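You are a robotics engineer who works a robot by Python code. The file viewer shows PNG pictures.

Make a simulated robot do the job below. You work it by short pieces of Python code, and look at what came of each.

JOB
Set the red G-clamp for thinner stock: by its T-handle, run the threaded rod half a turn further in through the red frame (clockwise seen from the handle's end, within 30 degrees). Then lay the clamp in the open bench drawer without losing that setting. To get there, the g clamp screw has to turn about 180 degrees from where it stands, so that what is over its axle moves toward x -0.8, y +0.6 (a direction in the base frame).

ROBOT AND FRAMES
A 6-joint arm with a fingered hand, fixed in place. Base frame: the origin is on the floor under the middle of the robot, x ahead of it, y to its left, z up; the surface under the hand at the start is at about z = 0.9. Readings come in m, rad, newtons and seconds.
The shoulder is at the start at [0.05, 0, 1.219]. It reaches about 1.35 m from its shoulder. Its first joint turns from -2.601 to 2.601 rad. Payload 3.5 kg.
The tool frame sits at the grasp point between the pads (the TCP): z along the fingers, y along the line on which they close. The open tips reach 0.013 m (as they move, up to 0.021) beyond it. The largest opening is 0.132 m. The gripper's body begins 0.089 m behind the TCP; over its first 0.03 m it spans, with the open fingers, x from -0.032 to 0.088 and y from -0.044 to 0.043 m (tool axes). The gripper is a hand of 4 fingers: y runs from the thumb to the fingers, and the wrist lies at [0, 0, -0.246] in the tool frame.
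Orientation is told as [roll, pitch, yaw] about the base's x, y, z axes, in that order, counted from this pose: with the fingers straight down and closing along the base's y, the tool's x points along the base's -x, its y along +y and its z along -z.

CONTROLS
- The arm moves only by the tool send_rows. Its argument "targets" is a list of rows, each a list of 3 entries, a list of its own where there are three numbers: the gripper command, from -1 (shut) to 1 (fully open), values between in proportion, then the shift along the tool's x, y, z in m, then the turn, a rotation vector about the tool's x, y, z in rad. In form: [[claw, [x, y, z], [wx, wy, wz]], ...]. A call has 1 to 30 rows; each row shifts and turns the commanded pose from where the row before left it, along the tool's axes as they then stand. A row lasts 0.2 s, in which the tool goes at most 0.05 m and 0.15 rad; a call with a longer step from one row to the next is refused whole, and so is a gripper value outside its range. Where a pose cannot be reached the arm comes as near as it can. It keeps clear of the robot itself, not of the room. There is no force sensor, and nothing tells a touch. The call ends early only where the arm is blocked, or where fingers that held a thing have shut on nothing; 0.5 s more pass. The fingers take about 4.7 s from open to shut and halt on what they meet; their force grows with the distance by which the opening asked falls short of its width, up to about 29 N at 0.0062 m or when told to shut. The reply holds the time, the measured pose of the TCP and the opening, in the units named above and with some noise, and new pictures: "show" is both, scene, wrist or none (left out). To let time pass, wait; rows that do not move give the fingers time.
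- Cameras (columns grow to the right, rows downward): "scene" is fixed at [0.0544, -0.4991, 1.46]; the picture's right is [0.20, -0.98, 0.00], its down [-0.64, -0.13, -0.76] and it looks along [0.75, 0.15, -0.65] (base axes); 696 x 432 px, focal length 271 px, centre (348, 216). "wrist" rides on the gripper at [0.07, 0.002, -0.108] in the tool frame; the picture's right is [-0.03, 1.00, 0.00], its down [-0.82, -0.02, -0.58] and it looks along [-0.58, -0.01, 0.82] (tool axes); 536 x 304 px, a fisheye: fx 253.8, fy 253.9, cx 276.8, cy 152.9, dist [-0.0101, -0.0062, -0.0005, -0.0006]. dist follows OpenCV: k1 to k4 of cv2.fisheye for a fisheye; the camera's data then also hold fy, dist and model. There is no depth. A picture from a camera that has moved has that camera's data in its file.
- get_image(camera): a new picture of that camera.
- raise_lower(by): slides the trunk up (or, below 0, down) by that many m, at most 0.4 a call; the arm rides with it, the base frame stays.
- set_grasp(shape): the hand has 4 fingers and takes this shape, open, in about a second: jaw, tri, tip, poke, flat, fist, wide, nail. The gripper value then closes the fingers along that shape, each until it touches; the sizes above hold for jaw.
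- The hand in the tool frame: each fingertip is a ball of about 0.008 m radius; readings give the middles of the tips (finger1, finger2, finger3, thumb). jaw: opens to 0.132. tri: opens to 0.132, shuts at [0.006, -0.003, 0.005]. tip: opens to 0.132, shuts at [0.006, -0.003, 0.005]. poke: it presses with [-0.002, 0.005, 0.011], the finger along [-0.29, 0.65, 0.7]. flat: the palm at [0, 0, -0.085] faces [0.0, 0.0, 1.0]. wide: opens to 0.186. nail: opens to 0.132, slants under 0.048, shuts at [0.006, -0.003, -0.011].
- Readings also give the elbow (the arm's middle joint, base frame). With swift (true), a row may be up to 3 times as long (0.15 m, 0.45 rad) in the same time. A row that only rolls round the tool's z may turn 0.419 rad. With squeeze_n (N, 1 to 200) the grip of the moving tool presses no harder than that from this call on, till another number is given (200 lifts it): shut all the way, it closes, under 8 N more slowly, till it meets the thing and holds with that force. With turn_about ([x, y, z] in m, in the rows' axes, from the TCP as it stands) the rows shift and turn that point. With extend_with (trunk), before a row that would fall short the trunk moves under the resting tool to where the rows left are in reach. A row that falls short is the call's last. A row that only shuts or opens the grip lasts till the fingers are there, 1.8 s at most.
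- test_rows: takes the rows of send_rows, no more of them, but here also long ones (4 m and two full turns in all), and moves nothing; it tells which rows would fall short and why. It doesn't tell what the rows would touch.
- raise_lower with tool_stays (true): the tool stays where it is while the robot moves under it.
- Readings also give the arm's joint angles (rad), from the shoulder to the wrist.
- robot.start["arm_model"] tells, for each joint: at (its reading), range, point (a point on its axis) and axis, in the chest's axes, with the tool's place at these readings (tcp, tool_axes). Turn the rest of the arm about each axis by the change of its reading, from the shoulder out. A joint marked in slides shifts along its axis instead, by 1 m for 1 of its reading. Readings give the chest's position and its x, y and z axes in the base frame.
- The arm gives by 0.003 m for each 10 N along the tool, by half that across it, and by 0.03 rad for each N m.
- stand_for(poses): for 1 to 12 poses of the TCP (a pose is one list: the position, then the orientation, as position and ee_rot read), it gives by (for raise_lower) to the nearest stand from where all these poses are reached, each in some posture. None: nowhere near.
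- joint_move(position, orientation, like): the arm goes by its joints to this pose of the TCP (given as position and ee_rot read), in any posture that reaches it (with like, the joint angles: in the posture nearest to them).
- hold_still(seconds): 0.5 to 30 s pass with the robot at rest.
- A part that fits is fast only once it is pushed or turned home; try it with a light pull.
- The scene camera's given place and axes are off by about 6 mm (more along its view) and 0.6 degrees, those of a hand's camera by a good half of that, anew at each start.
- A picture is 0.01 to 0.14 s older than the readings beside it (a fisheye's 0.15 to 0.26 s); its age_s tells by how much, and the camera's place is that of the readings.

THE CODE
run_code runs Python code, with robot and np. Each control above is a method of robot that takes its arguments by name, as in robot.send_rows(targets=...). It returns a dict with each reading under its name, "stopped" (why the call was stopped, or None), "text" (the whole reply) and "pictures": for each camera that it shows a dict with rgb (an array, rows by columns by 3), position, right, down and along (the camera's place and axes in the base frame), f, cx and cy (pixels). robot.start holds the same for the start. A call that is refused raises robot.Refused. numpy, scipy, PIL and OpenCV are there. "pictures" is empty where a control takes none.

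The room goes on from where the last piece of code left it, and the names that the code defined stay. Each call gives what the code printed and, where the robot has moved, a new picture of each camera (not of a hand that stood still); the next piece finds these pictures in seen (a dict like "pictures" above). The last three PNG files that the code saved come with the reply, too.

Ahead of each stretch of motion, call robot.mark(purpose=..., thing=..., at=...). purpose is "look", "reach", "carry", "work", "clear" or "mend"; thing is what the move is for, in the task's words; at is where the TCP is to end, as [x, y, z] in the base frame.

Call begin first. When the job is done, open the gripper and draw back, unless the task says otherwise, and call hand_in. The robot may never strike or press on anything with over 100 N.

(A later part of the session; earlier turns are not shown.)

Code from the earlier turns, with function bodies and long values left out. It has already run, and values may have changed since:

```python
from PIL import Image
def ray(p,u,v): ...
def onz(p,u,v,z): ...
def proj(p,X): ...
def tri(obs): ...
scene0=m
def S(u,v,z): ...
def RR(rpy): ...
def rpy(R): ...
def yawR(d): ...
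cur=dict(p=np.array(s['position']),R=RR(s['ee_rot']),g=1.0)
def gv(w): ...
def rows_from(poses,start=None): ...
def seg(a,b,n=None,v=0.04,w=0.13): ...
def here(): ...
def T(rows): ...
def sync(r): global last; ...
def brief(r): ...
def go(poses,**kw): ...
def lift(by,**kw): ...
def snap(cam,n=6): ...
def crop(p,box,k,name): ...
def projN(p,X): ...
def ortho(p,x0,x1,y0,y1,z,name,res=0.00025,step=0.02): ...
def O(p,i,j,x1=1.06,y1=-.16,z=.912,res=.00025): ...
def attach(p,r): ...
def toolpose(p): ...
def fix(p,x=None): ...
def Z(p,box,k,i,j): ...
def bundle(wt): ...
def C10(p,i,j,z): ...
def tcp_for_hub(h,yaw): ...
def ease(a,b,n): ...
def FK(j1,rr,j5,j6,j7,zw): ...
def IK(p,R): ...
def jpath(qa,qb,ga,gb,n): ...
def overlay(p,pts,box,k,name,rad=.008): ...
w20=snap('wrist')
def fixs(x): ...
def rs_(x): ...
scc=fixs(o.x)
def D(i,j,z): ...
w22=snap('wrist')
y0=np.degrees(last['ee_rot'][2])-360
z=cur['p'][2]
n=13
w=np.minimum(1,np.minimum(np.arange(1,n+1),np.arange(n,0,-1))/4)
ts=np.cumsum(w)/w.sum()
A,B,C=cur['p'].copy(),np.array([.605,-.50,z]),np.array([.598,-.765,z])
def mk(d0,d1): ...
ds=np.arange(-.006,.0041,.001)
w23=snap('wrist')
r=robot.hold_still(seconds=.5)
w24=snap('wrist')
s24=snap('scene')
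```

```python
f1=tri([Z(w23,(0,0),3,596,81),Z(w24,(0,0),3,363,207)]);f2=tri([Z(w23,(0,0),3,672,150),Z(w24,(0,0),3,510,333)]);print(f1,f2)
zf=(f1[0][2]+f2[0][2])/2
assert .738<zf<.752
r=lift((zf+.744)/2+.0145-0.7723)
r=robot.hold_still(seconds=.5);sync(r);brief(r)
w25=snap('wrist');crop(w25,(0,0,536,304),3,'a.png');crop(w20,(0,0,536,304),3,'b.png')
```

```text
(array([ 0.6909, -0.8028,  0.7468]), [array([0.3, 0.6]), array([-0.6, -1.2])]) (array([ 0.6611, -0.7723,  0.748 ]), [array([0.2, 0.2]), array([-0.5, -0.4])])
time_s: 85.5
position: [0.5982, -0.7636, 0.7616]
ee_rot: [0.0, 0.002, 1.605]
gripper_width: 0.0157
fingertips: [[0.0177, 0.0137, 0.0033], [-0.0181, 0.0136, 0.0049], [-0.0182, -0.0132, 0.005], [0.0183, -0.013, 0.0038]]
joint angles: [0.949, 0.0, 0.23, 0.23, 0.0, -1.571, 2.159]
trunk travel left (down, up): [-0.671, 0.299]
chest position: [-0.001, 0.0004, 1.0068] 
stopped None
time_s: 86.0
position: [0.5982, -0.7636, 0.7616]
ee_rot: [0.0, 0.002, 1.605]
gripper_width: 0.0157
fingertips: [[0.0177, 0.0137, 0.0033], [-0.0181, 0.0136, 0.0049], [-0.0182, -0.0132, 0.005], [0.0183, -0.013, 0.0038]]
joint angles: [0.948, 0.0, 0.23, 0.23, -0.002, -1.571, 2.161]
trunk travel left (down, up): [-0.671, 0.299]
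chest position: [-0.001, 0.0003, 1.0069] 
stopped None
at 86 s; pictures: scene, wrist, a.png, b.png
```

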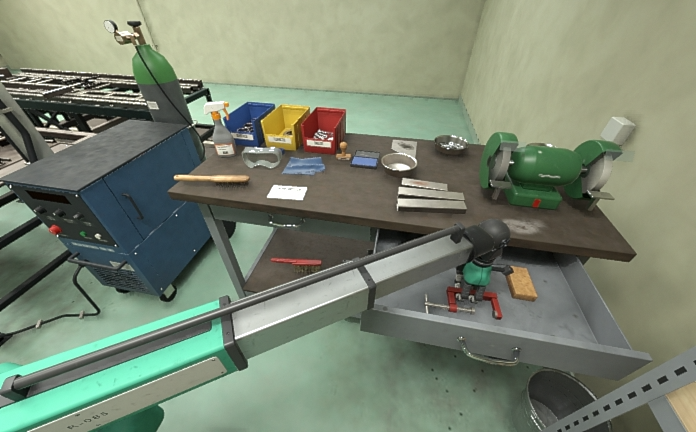

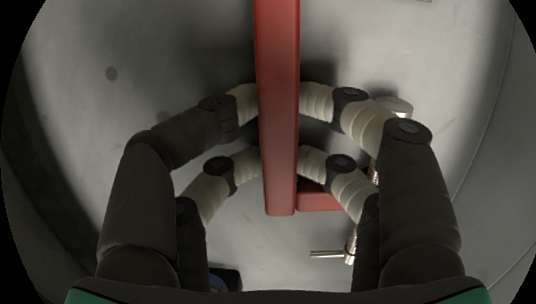

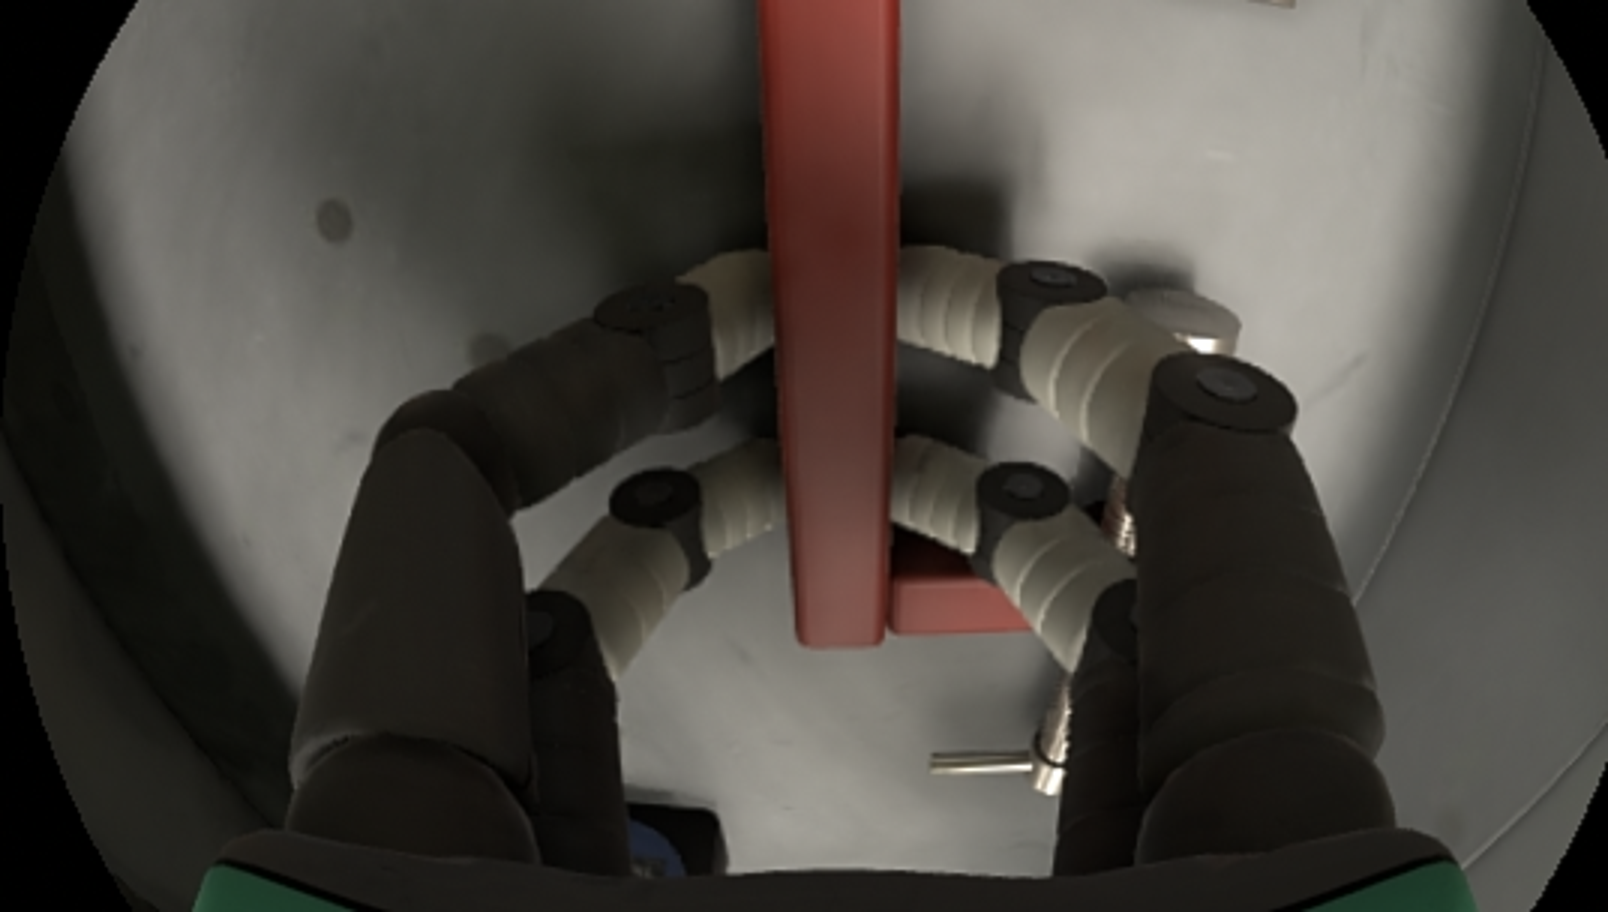

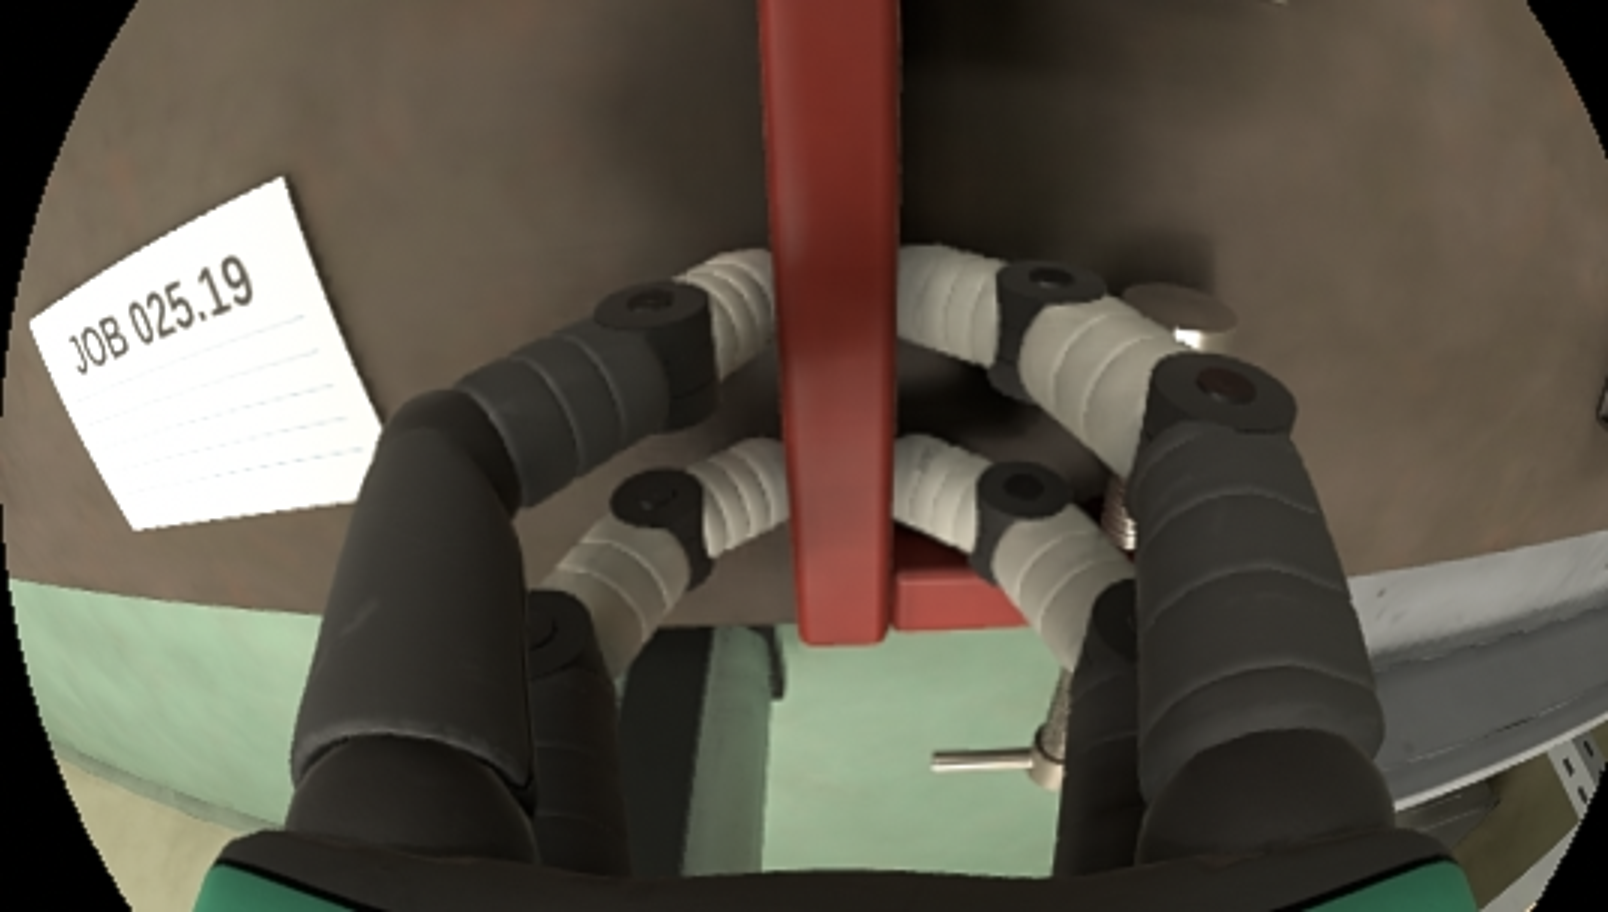

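```python
robot.mark(purpose='clear',thing='red G-clamp in the drawer',at=[0.598,-0.764,0.98])
r=robot.send_rows(targets=[[gv(.04),[0,0,0],[0,0,0]]]);sync(r);cur['g']=gv(.04);brief(r)
w26=snap('wrist')
r=lift(0.22)
s27=snap('scene');crop(s27,(380,220,560,350),6,'b.png')
crop(w26,(0,0,536,304),3,'a.png')
box=(165,95,475,235)
im=np.vstack([np.array(Image.fromarray(a).crop(box).resize((1240,560),Image.BICUBIC)) for a in(scene0,s27['rgb'])])
Image.fromarray(im).save('c.png')
def ragc(img):
    a=img[150:182,278:330].astype(int);m=(a[...,2]-a[...,0]>20);m[:5]=False;m[:8,:8]=False
    v,u=np.nonzero(m);return np.mean([onz(scc,x+278,y+150,.903) for x,y in zip(u,v)],0)
print('rag shift',ragc(s27['rgb'])-ragc(scene0))
```

```text
time_s: 87.5
position: [0.5976, -0.7647, 0.7589]
ee_rot: [0.002, -0.004, 1.603]
gripper_width: 0.0317
fingertips: [[0.0191, 0.0127, 0.0007], [-0.018, 0.0134, 0.0007], [-0.0183, -0.0143, 0.0007], [0.0175, -0.0168, 0.0012]]
joint angles: [0.949, 0.0, 0.23, 0.23, 0.0, -1.574, 2.159]
joints allow a turn about the tool's z of: [0.698, -5.061]
trunk travel left (down, up): [-0.671, 0.299]
chest position: [0.0004, 0.0001, 1.0053] 
stopped None
time_s: 90.8
position: [0.597, -0.7643, 0.9799]
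ee_rot: [0.0, -0.002, 1.603]
gripper_width: 0.0397
fingertips: [[0.0179, 0.0278, 0.0053], [-0.0176, 0.0279, 0.0062], [-0.0174, -0.0291, 0.0061], [0.0178, -0.0286, 0.0066]]
joint angles: [0.949, 0.0, 0.23, 0.23, 0.0, -1.573, 2.159]
trunk travel left (down, up): [-0.891, 0.079]
chest position: [-0.0002, -0.0007, 1.2243] 
stopped None
rag shift [ 0.0238  0.0251 -0.    ]
at 91 s; pictures: scene, wrist, b.png, a.png, c.png
```

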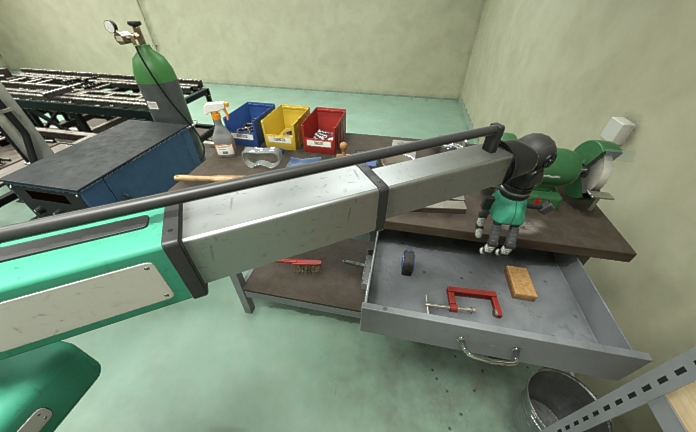

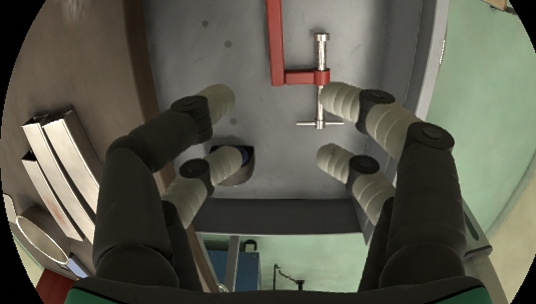

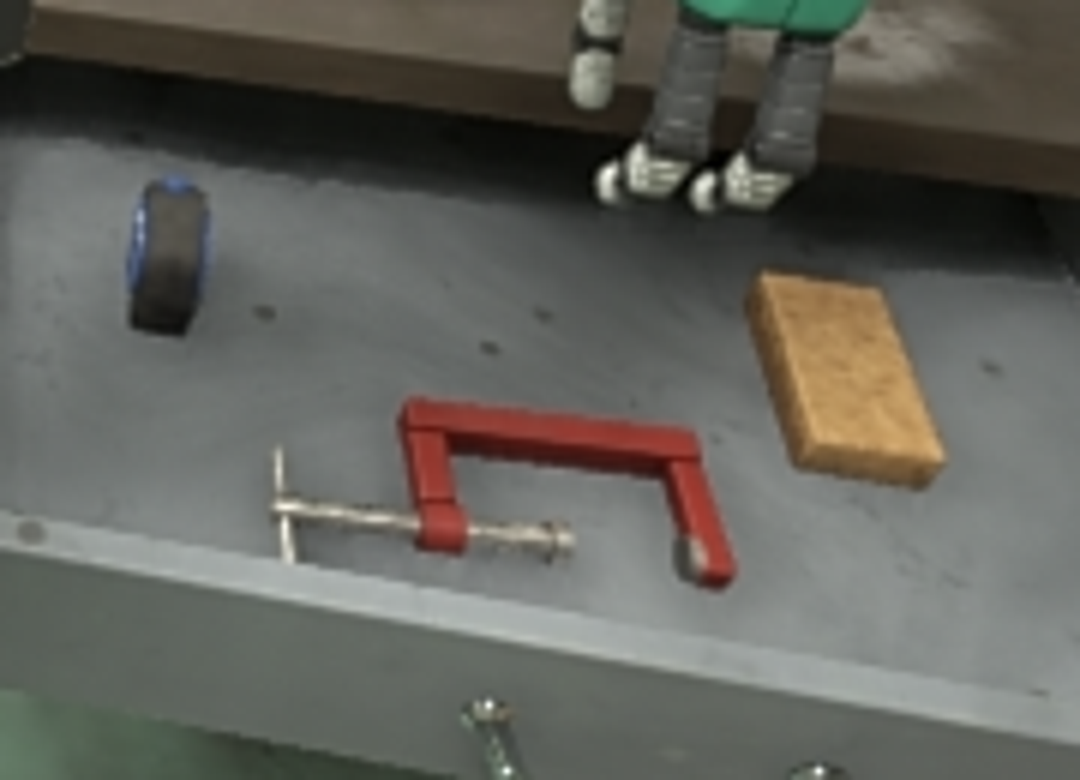

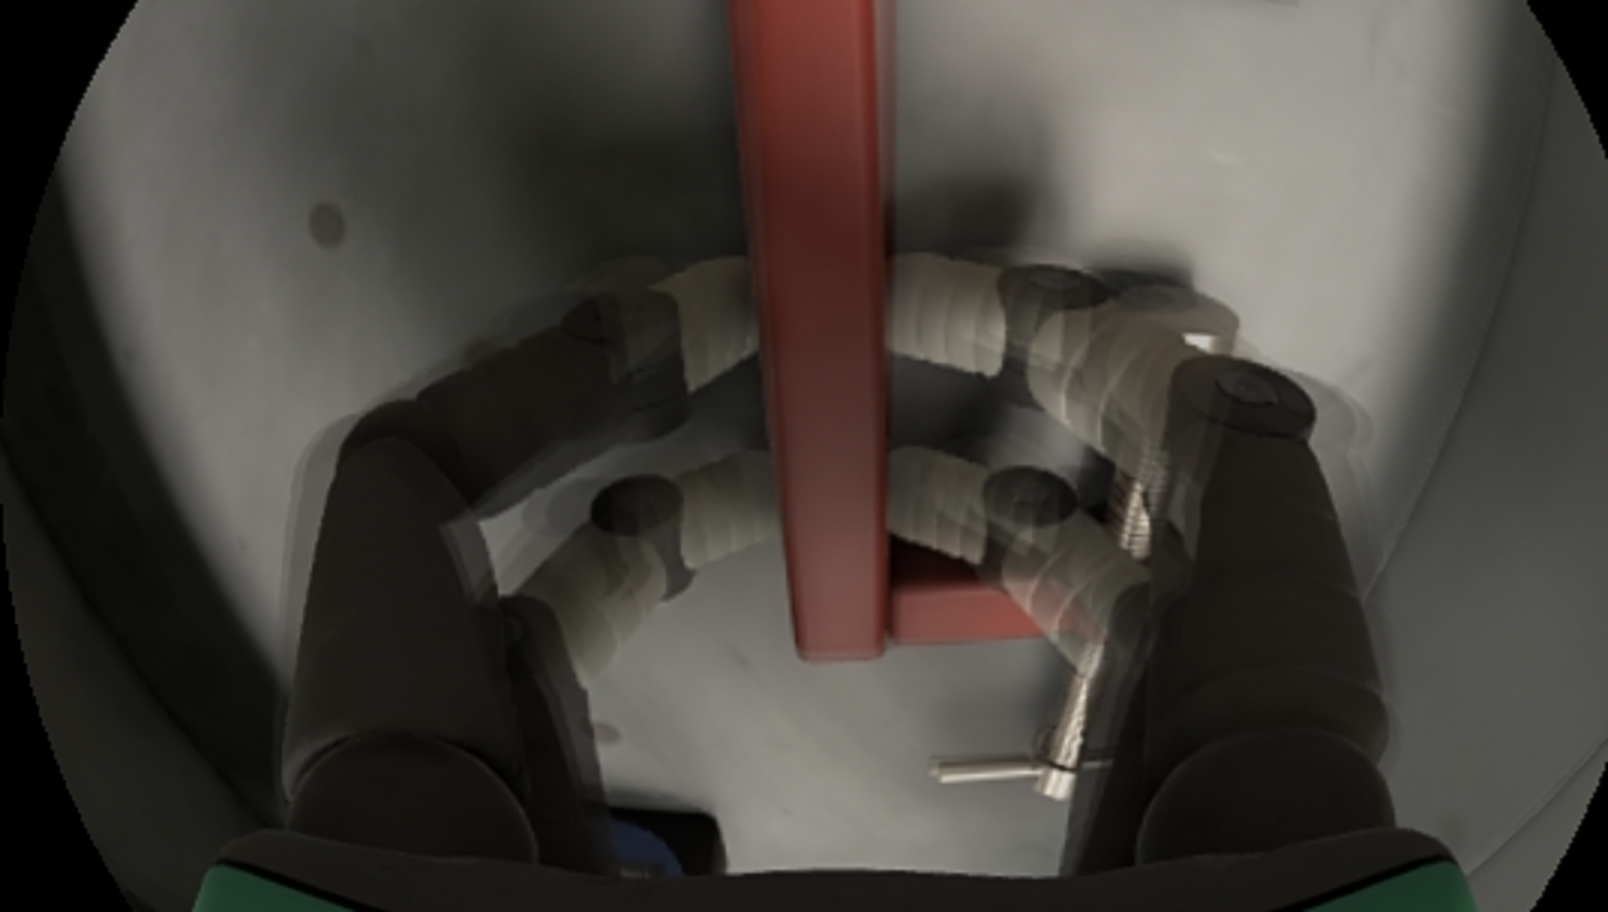

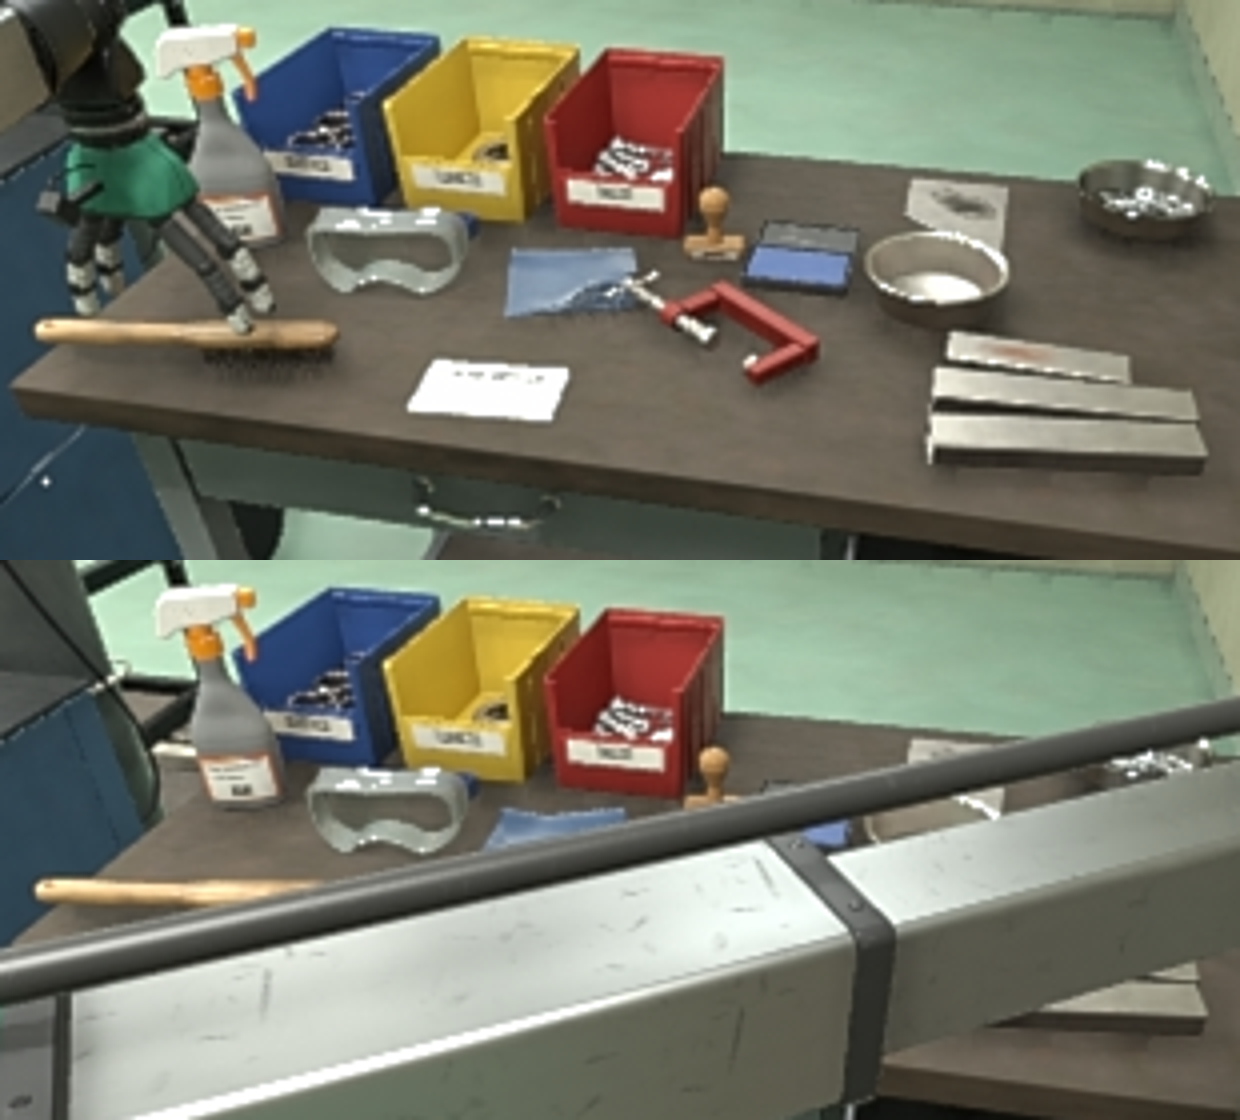

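```python
r=robot.send_rows(targets=[[1,[0,0,0],[0,0,0]]]);sync(r);brief(r)
w28=snap('wrist');crop(w28,(240,0,380,140),6,'a.png');ortho(w28,.48,.64,-.84,-.61,.757,'b.png')
print('rag shift',ragc(s24['rgb'])-ragc(scene0))
im=np.vstack([np.array(Image.fromarray(a).crop(box).resize((1240,560),Image.BICUBIC)) for a in(scene0,s24['rgb'])])
Image.fromarray(im).save('c.png')
```

```text
time_s: 92.1
position: [0.597, -0.7643, 0.9799]
ee_rot: [0.0, -0.002, 1.603]
gripper_width: 0.1309
fingertips: [[0.0182, 0.0738, 0.0054], [-0.0178, 0.0749, 0.0046], [-0.0191, -0.0746, 0.0043], [0.018, -0.073, 0.0049]]
joint angles: [0.949, 0.0, 0.23, 0.23, 0.0, -1.573, 2.159]
joints allow a turn about the tool's z of: [0.698, -5.061]
trunk travel left (down, up): [-0.891, 0.079]
chest position: [-0.0002, -0.0007, 1.2243] 
stopped None
rag shift [-0.012  0.002  0.   ]
at 92 s; pictures: scene, wrist, a.png, b.png, c.png
```

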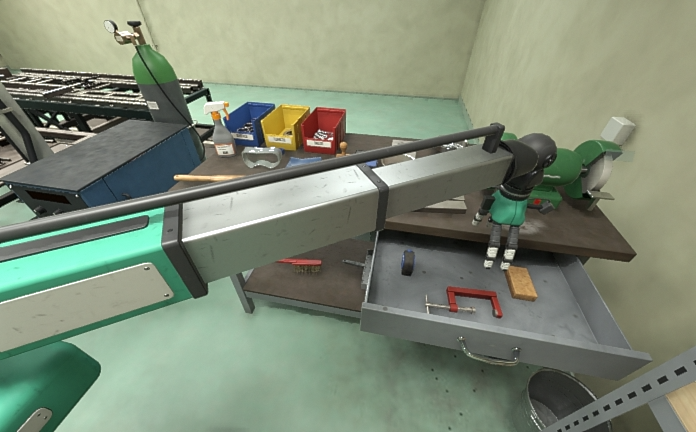

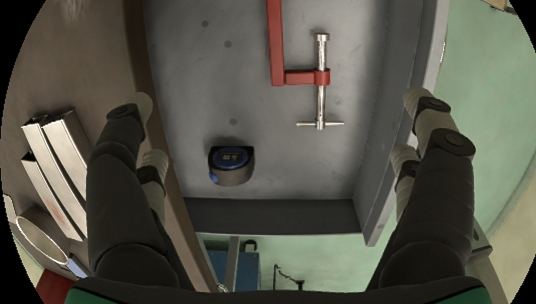

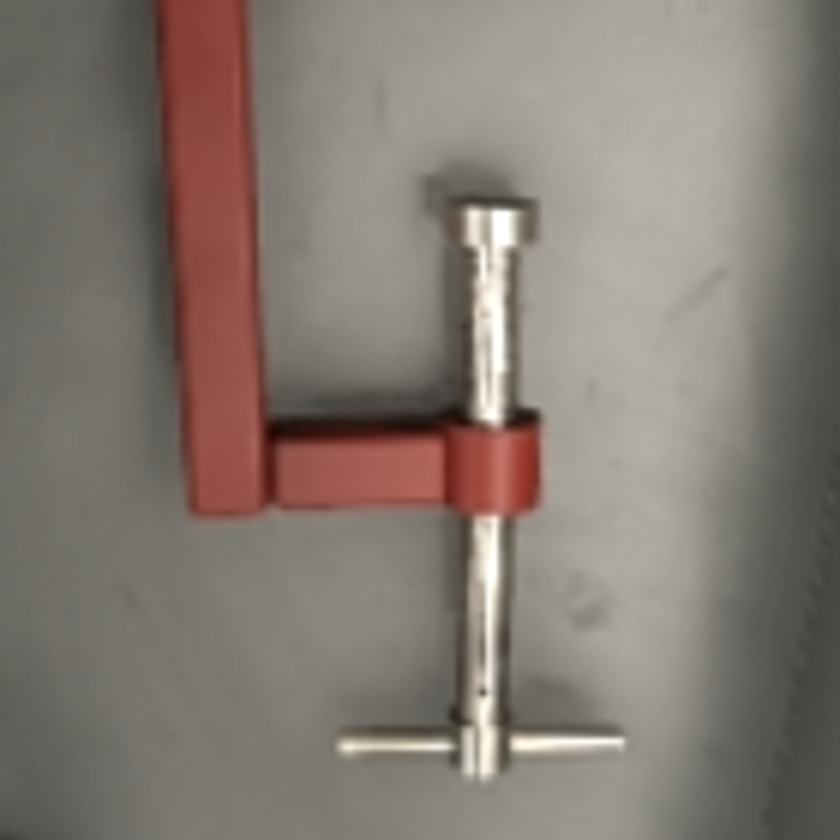

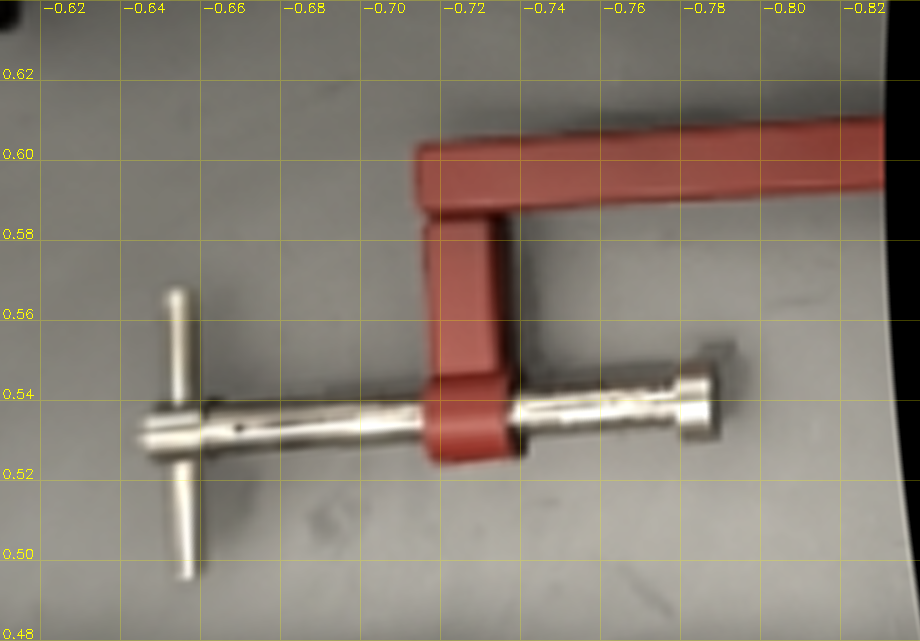

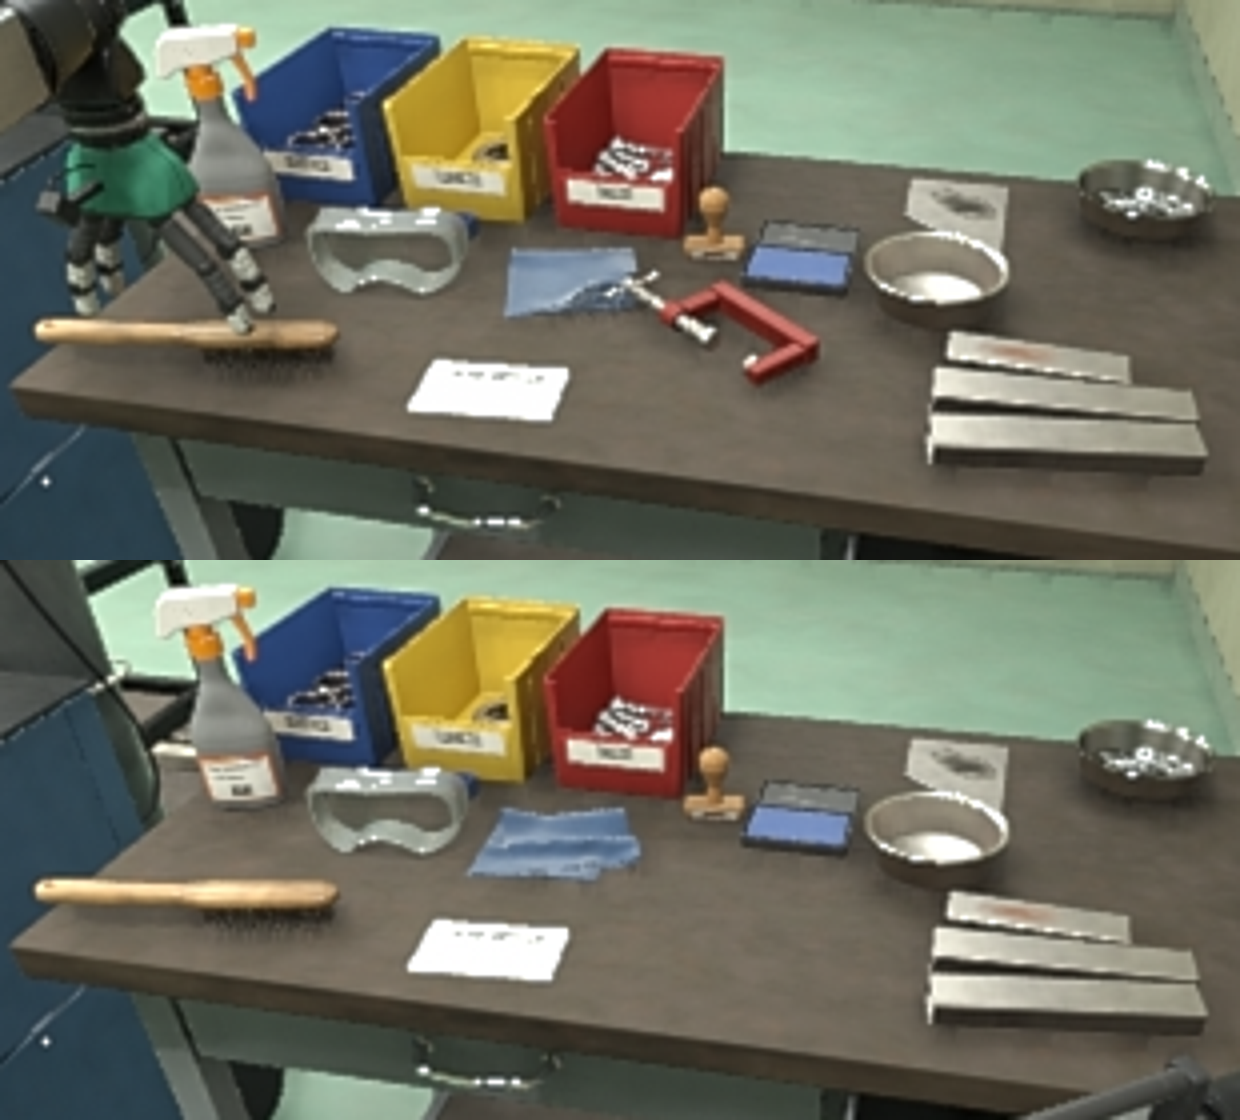

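Request:
hand_in()

```text
Handed in.
```

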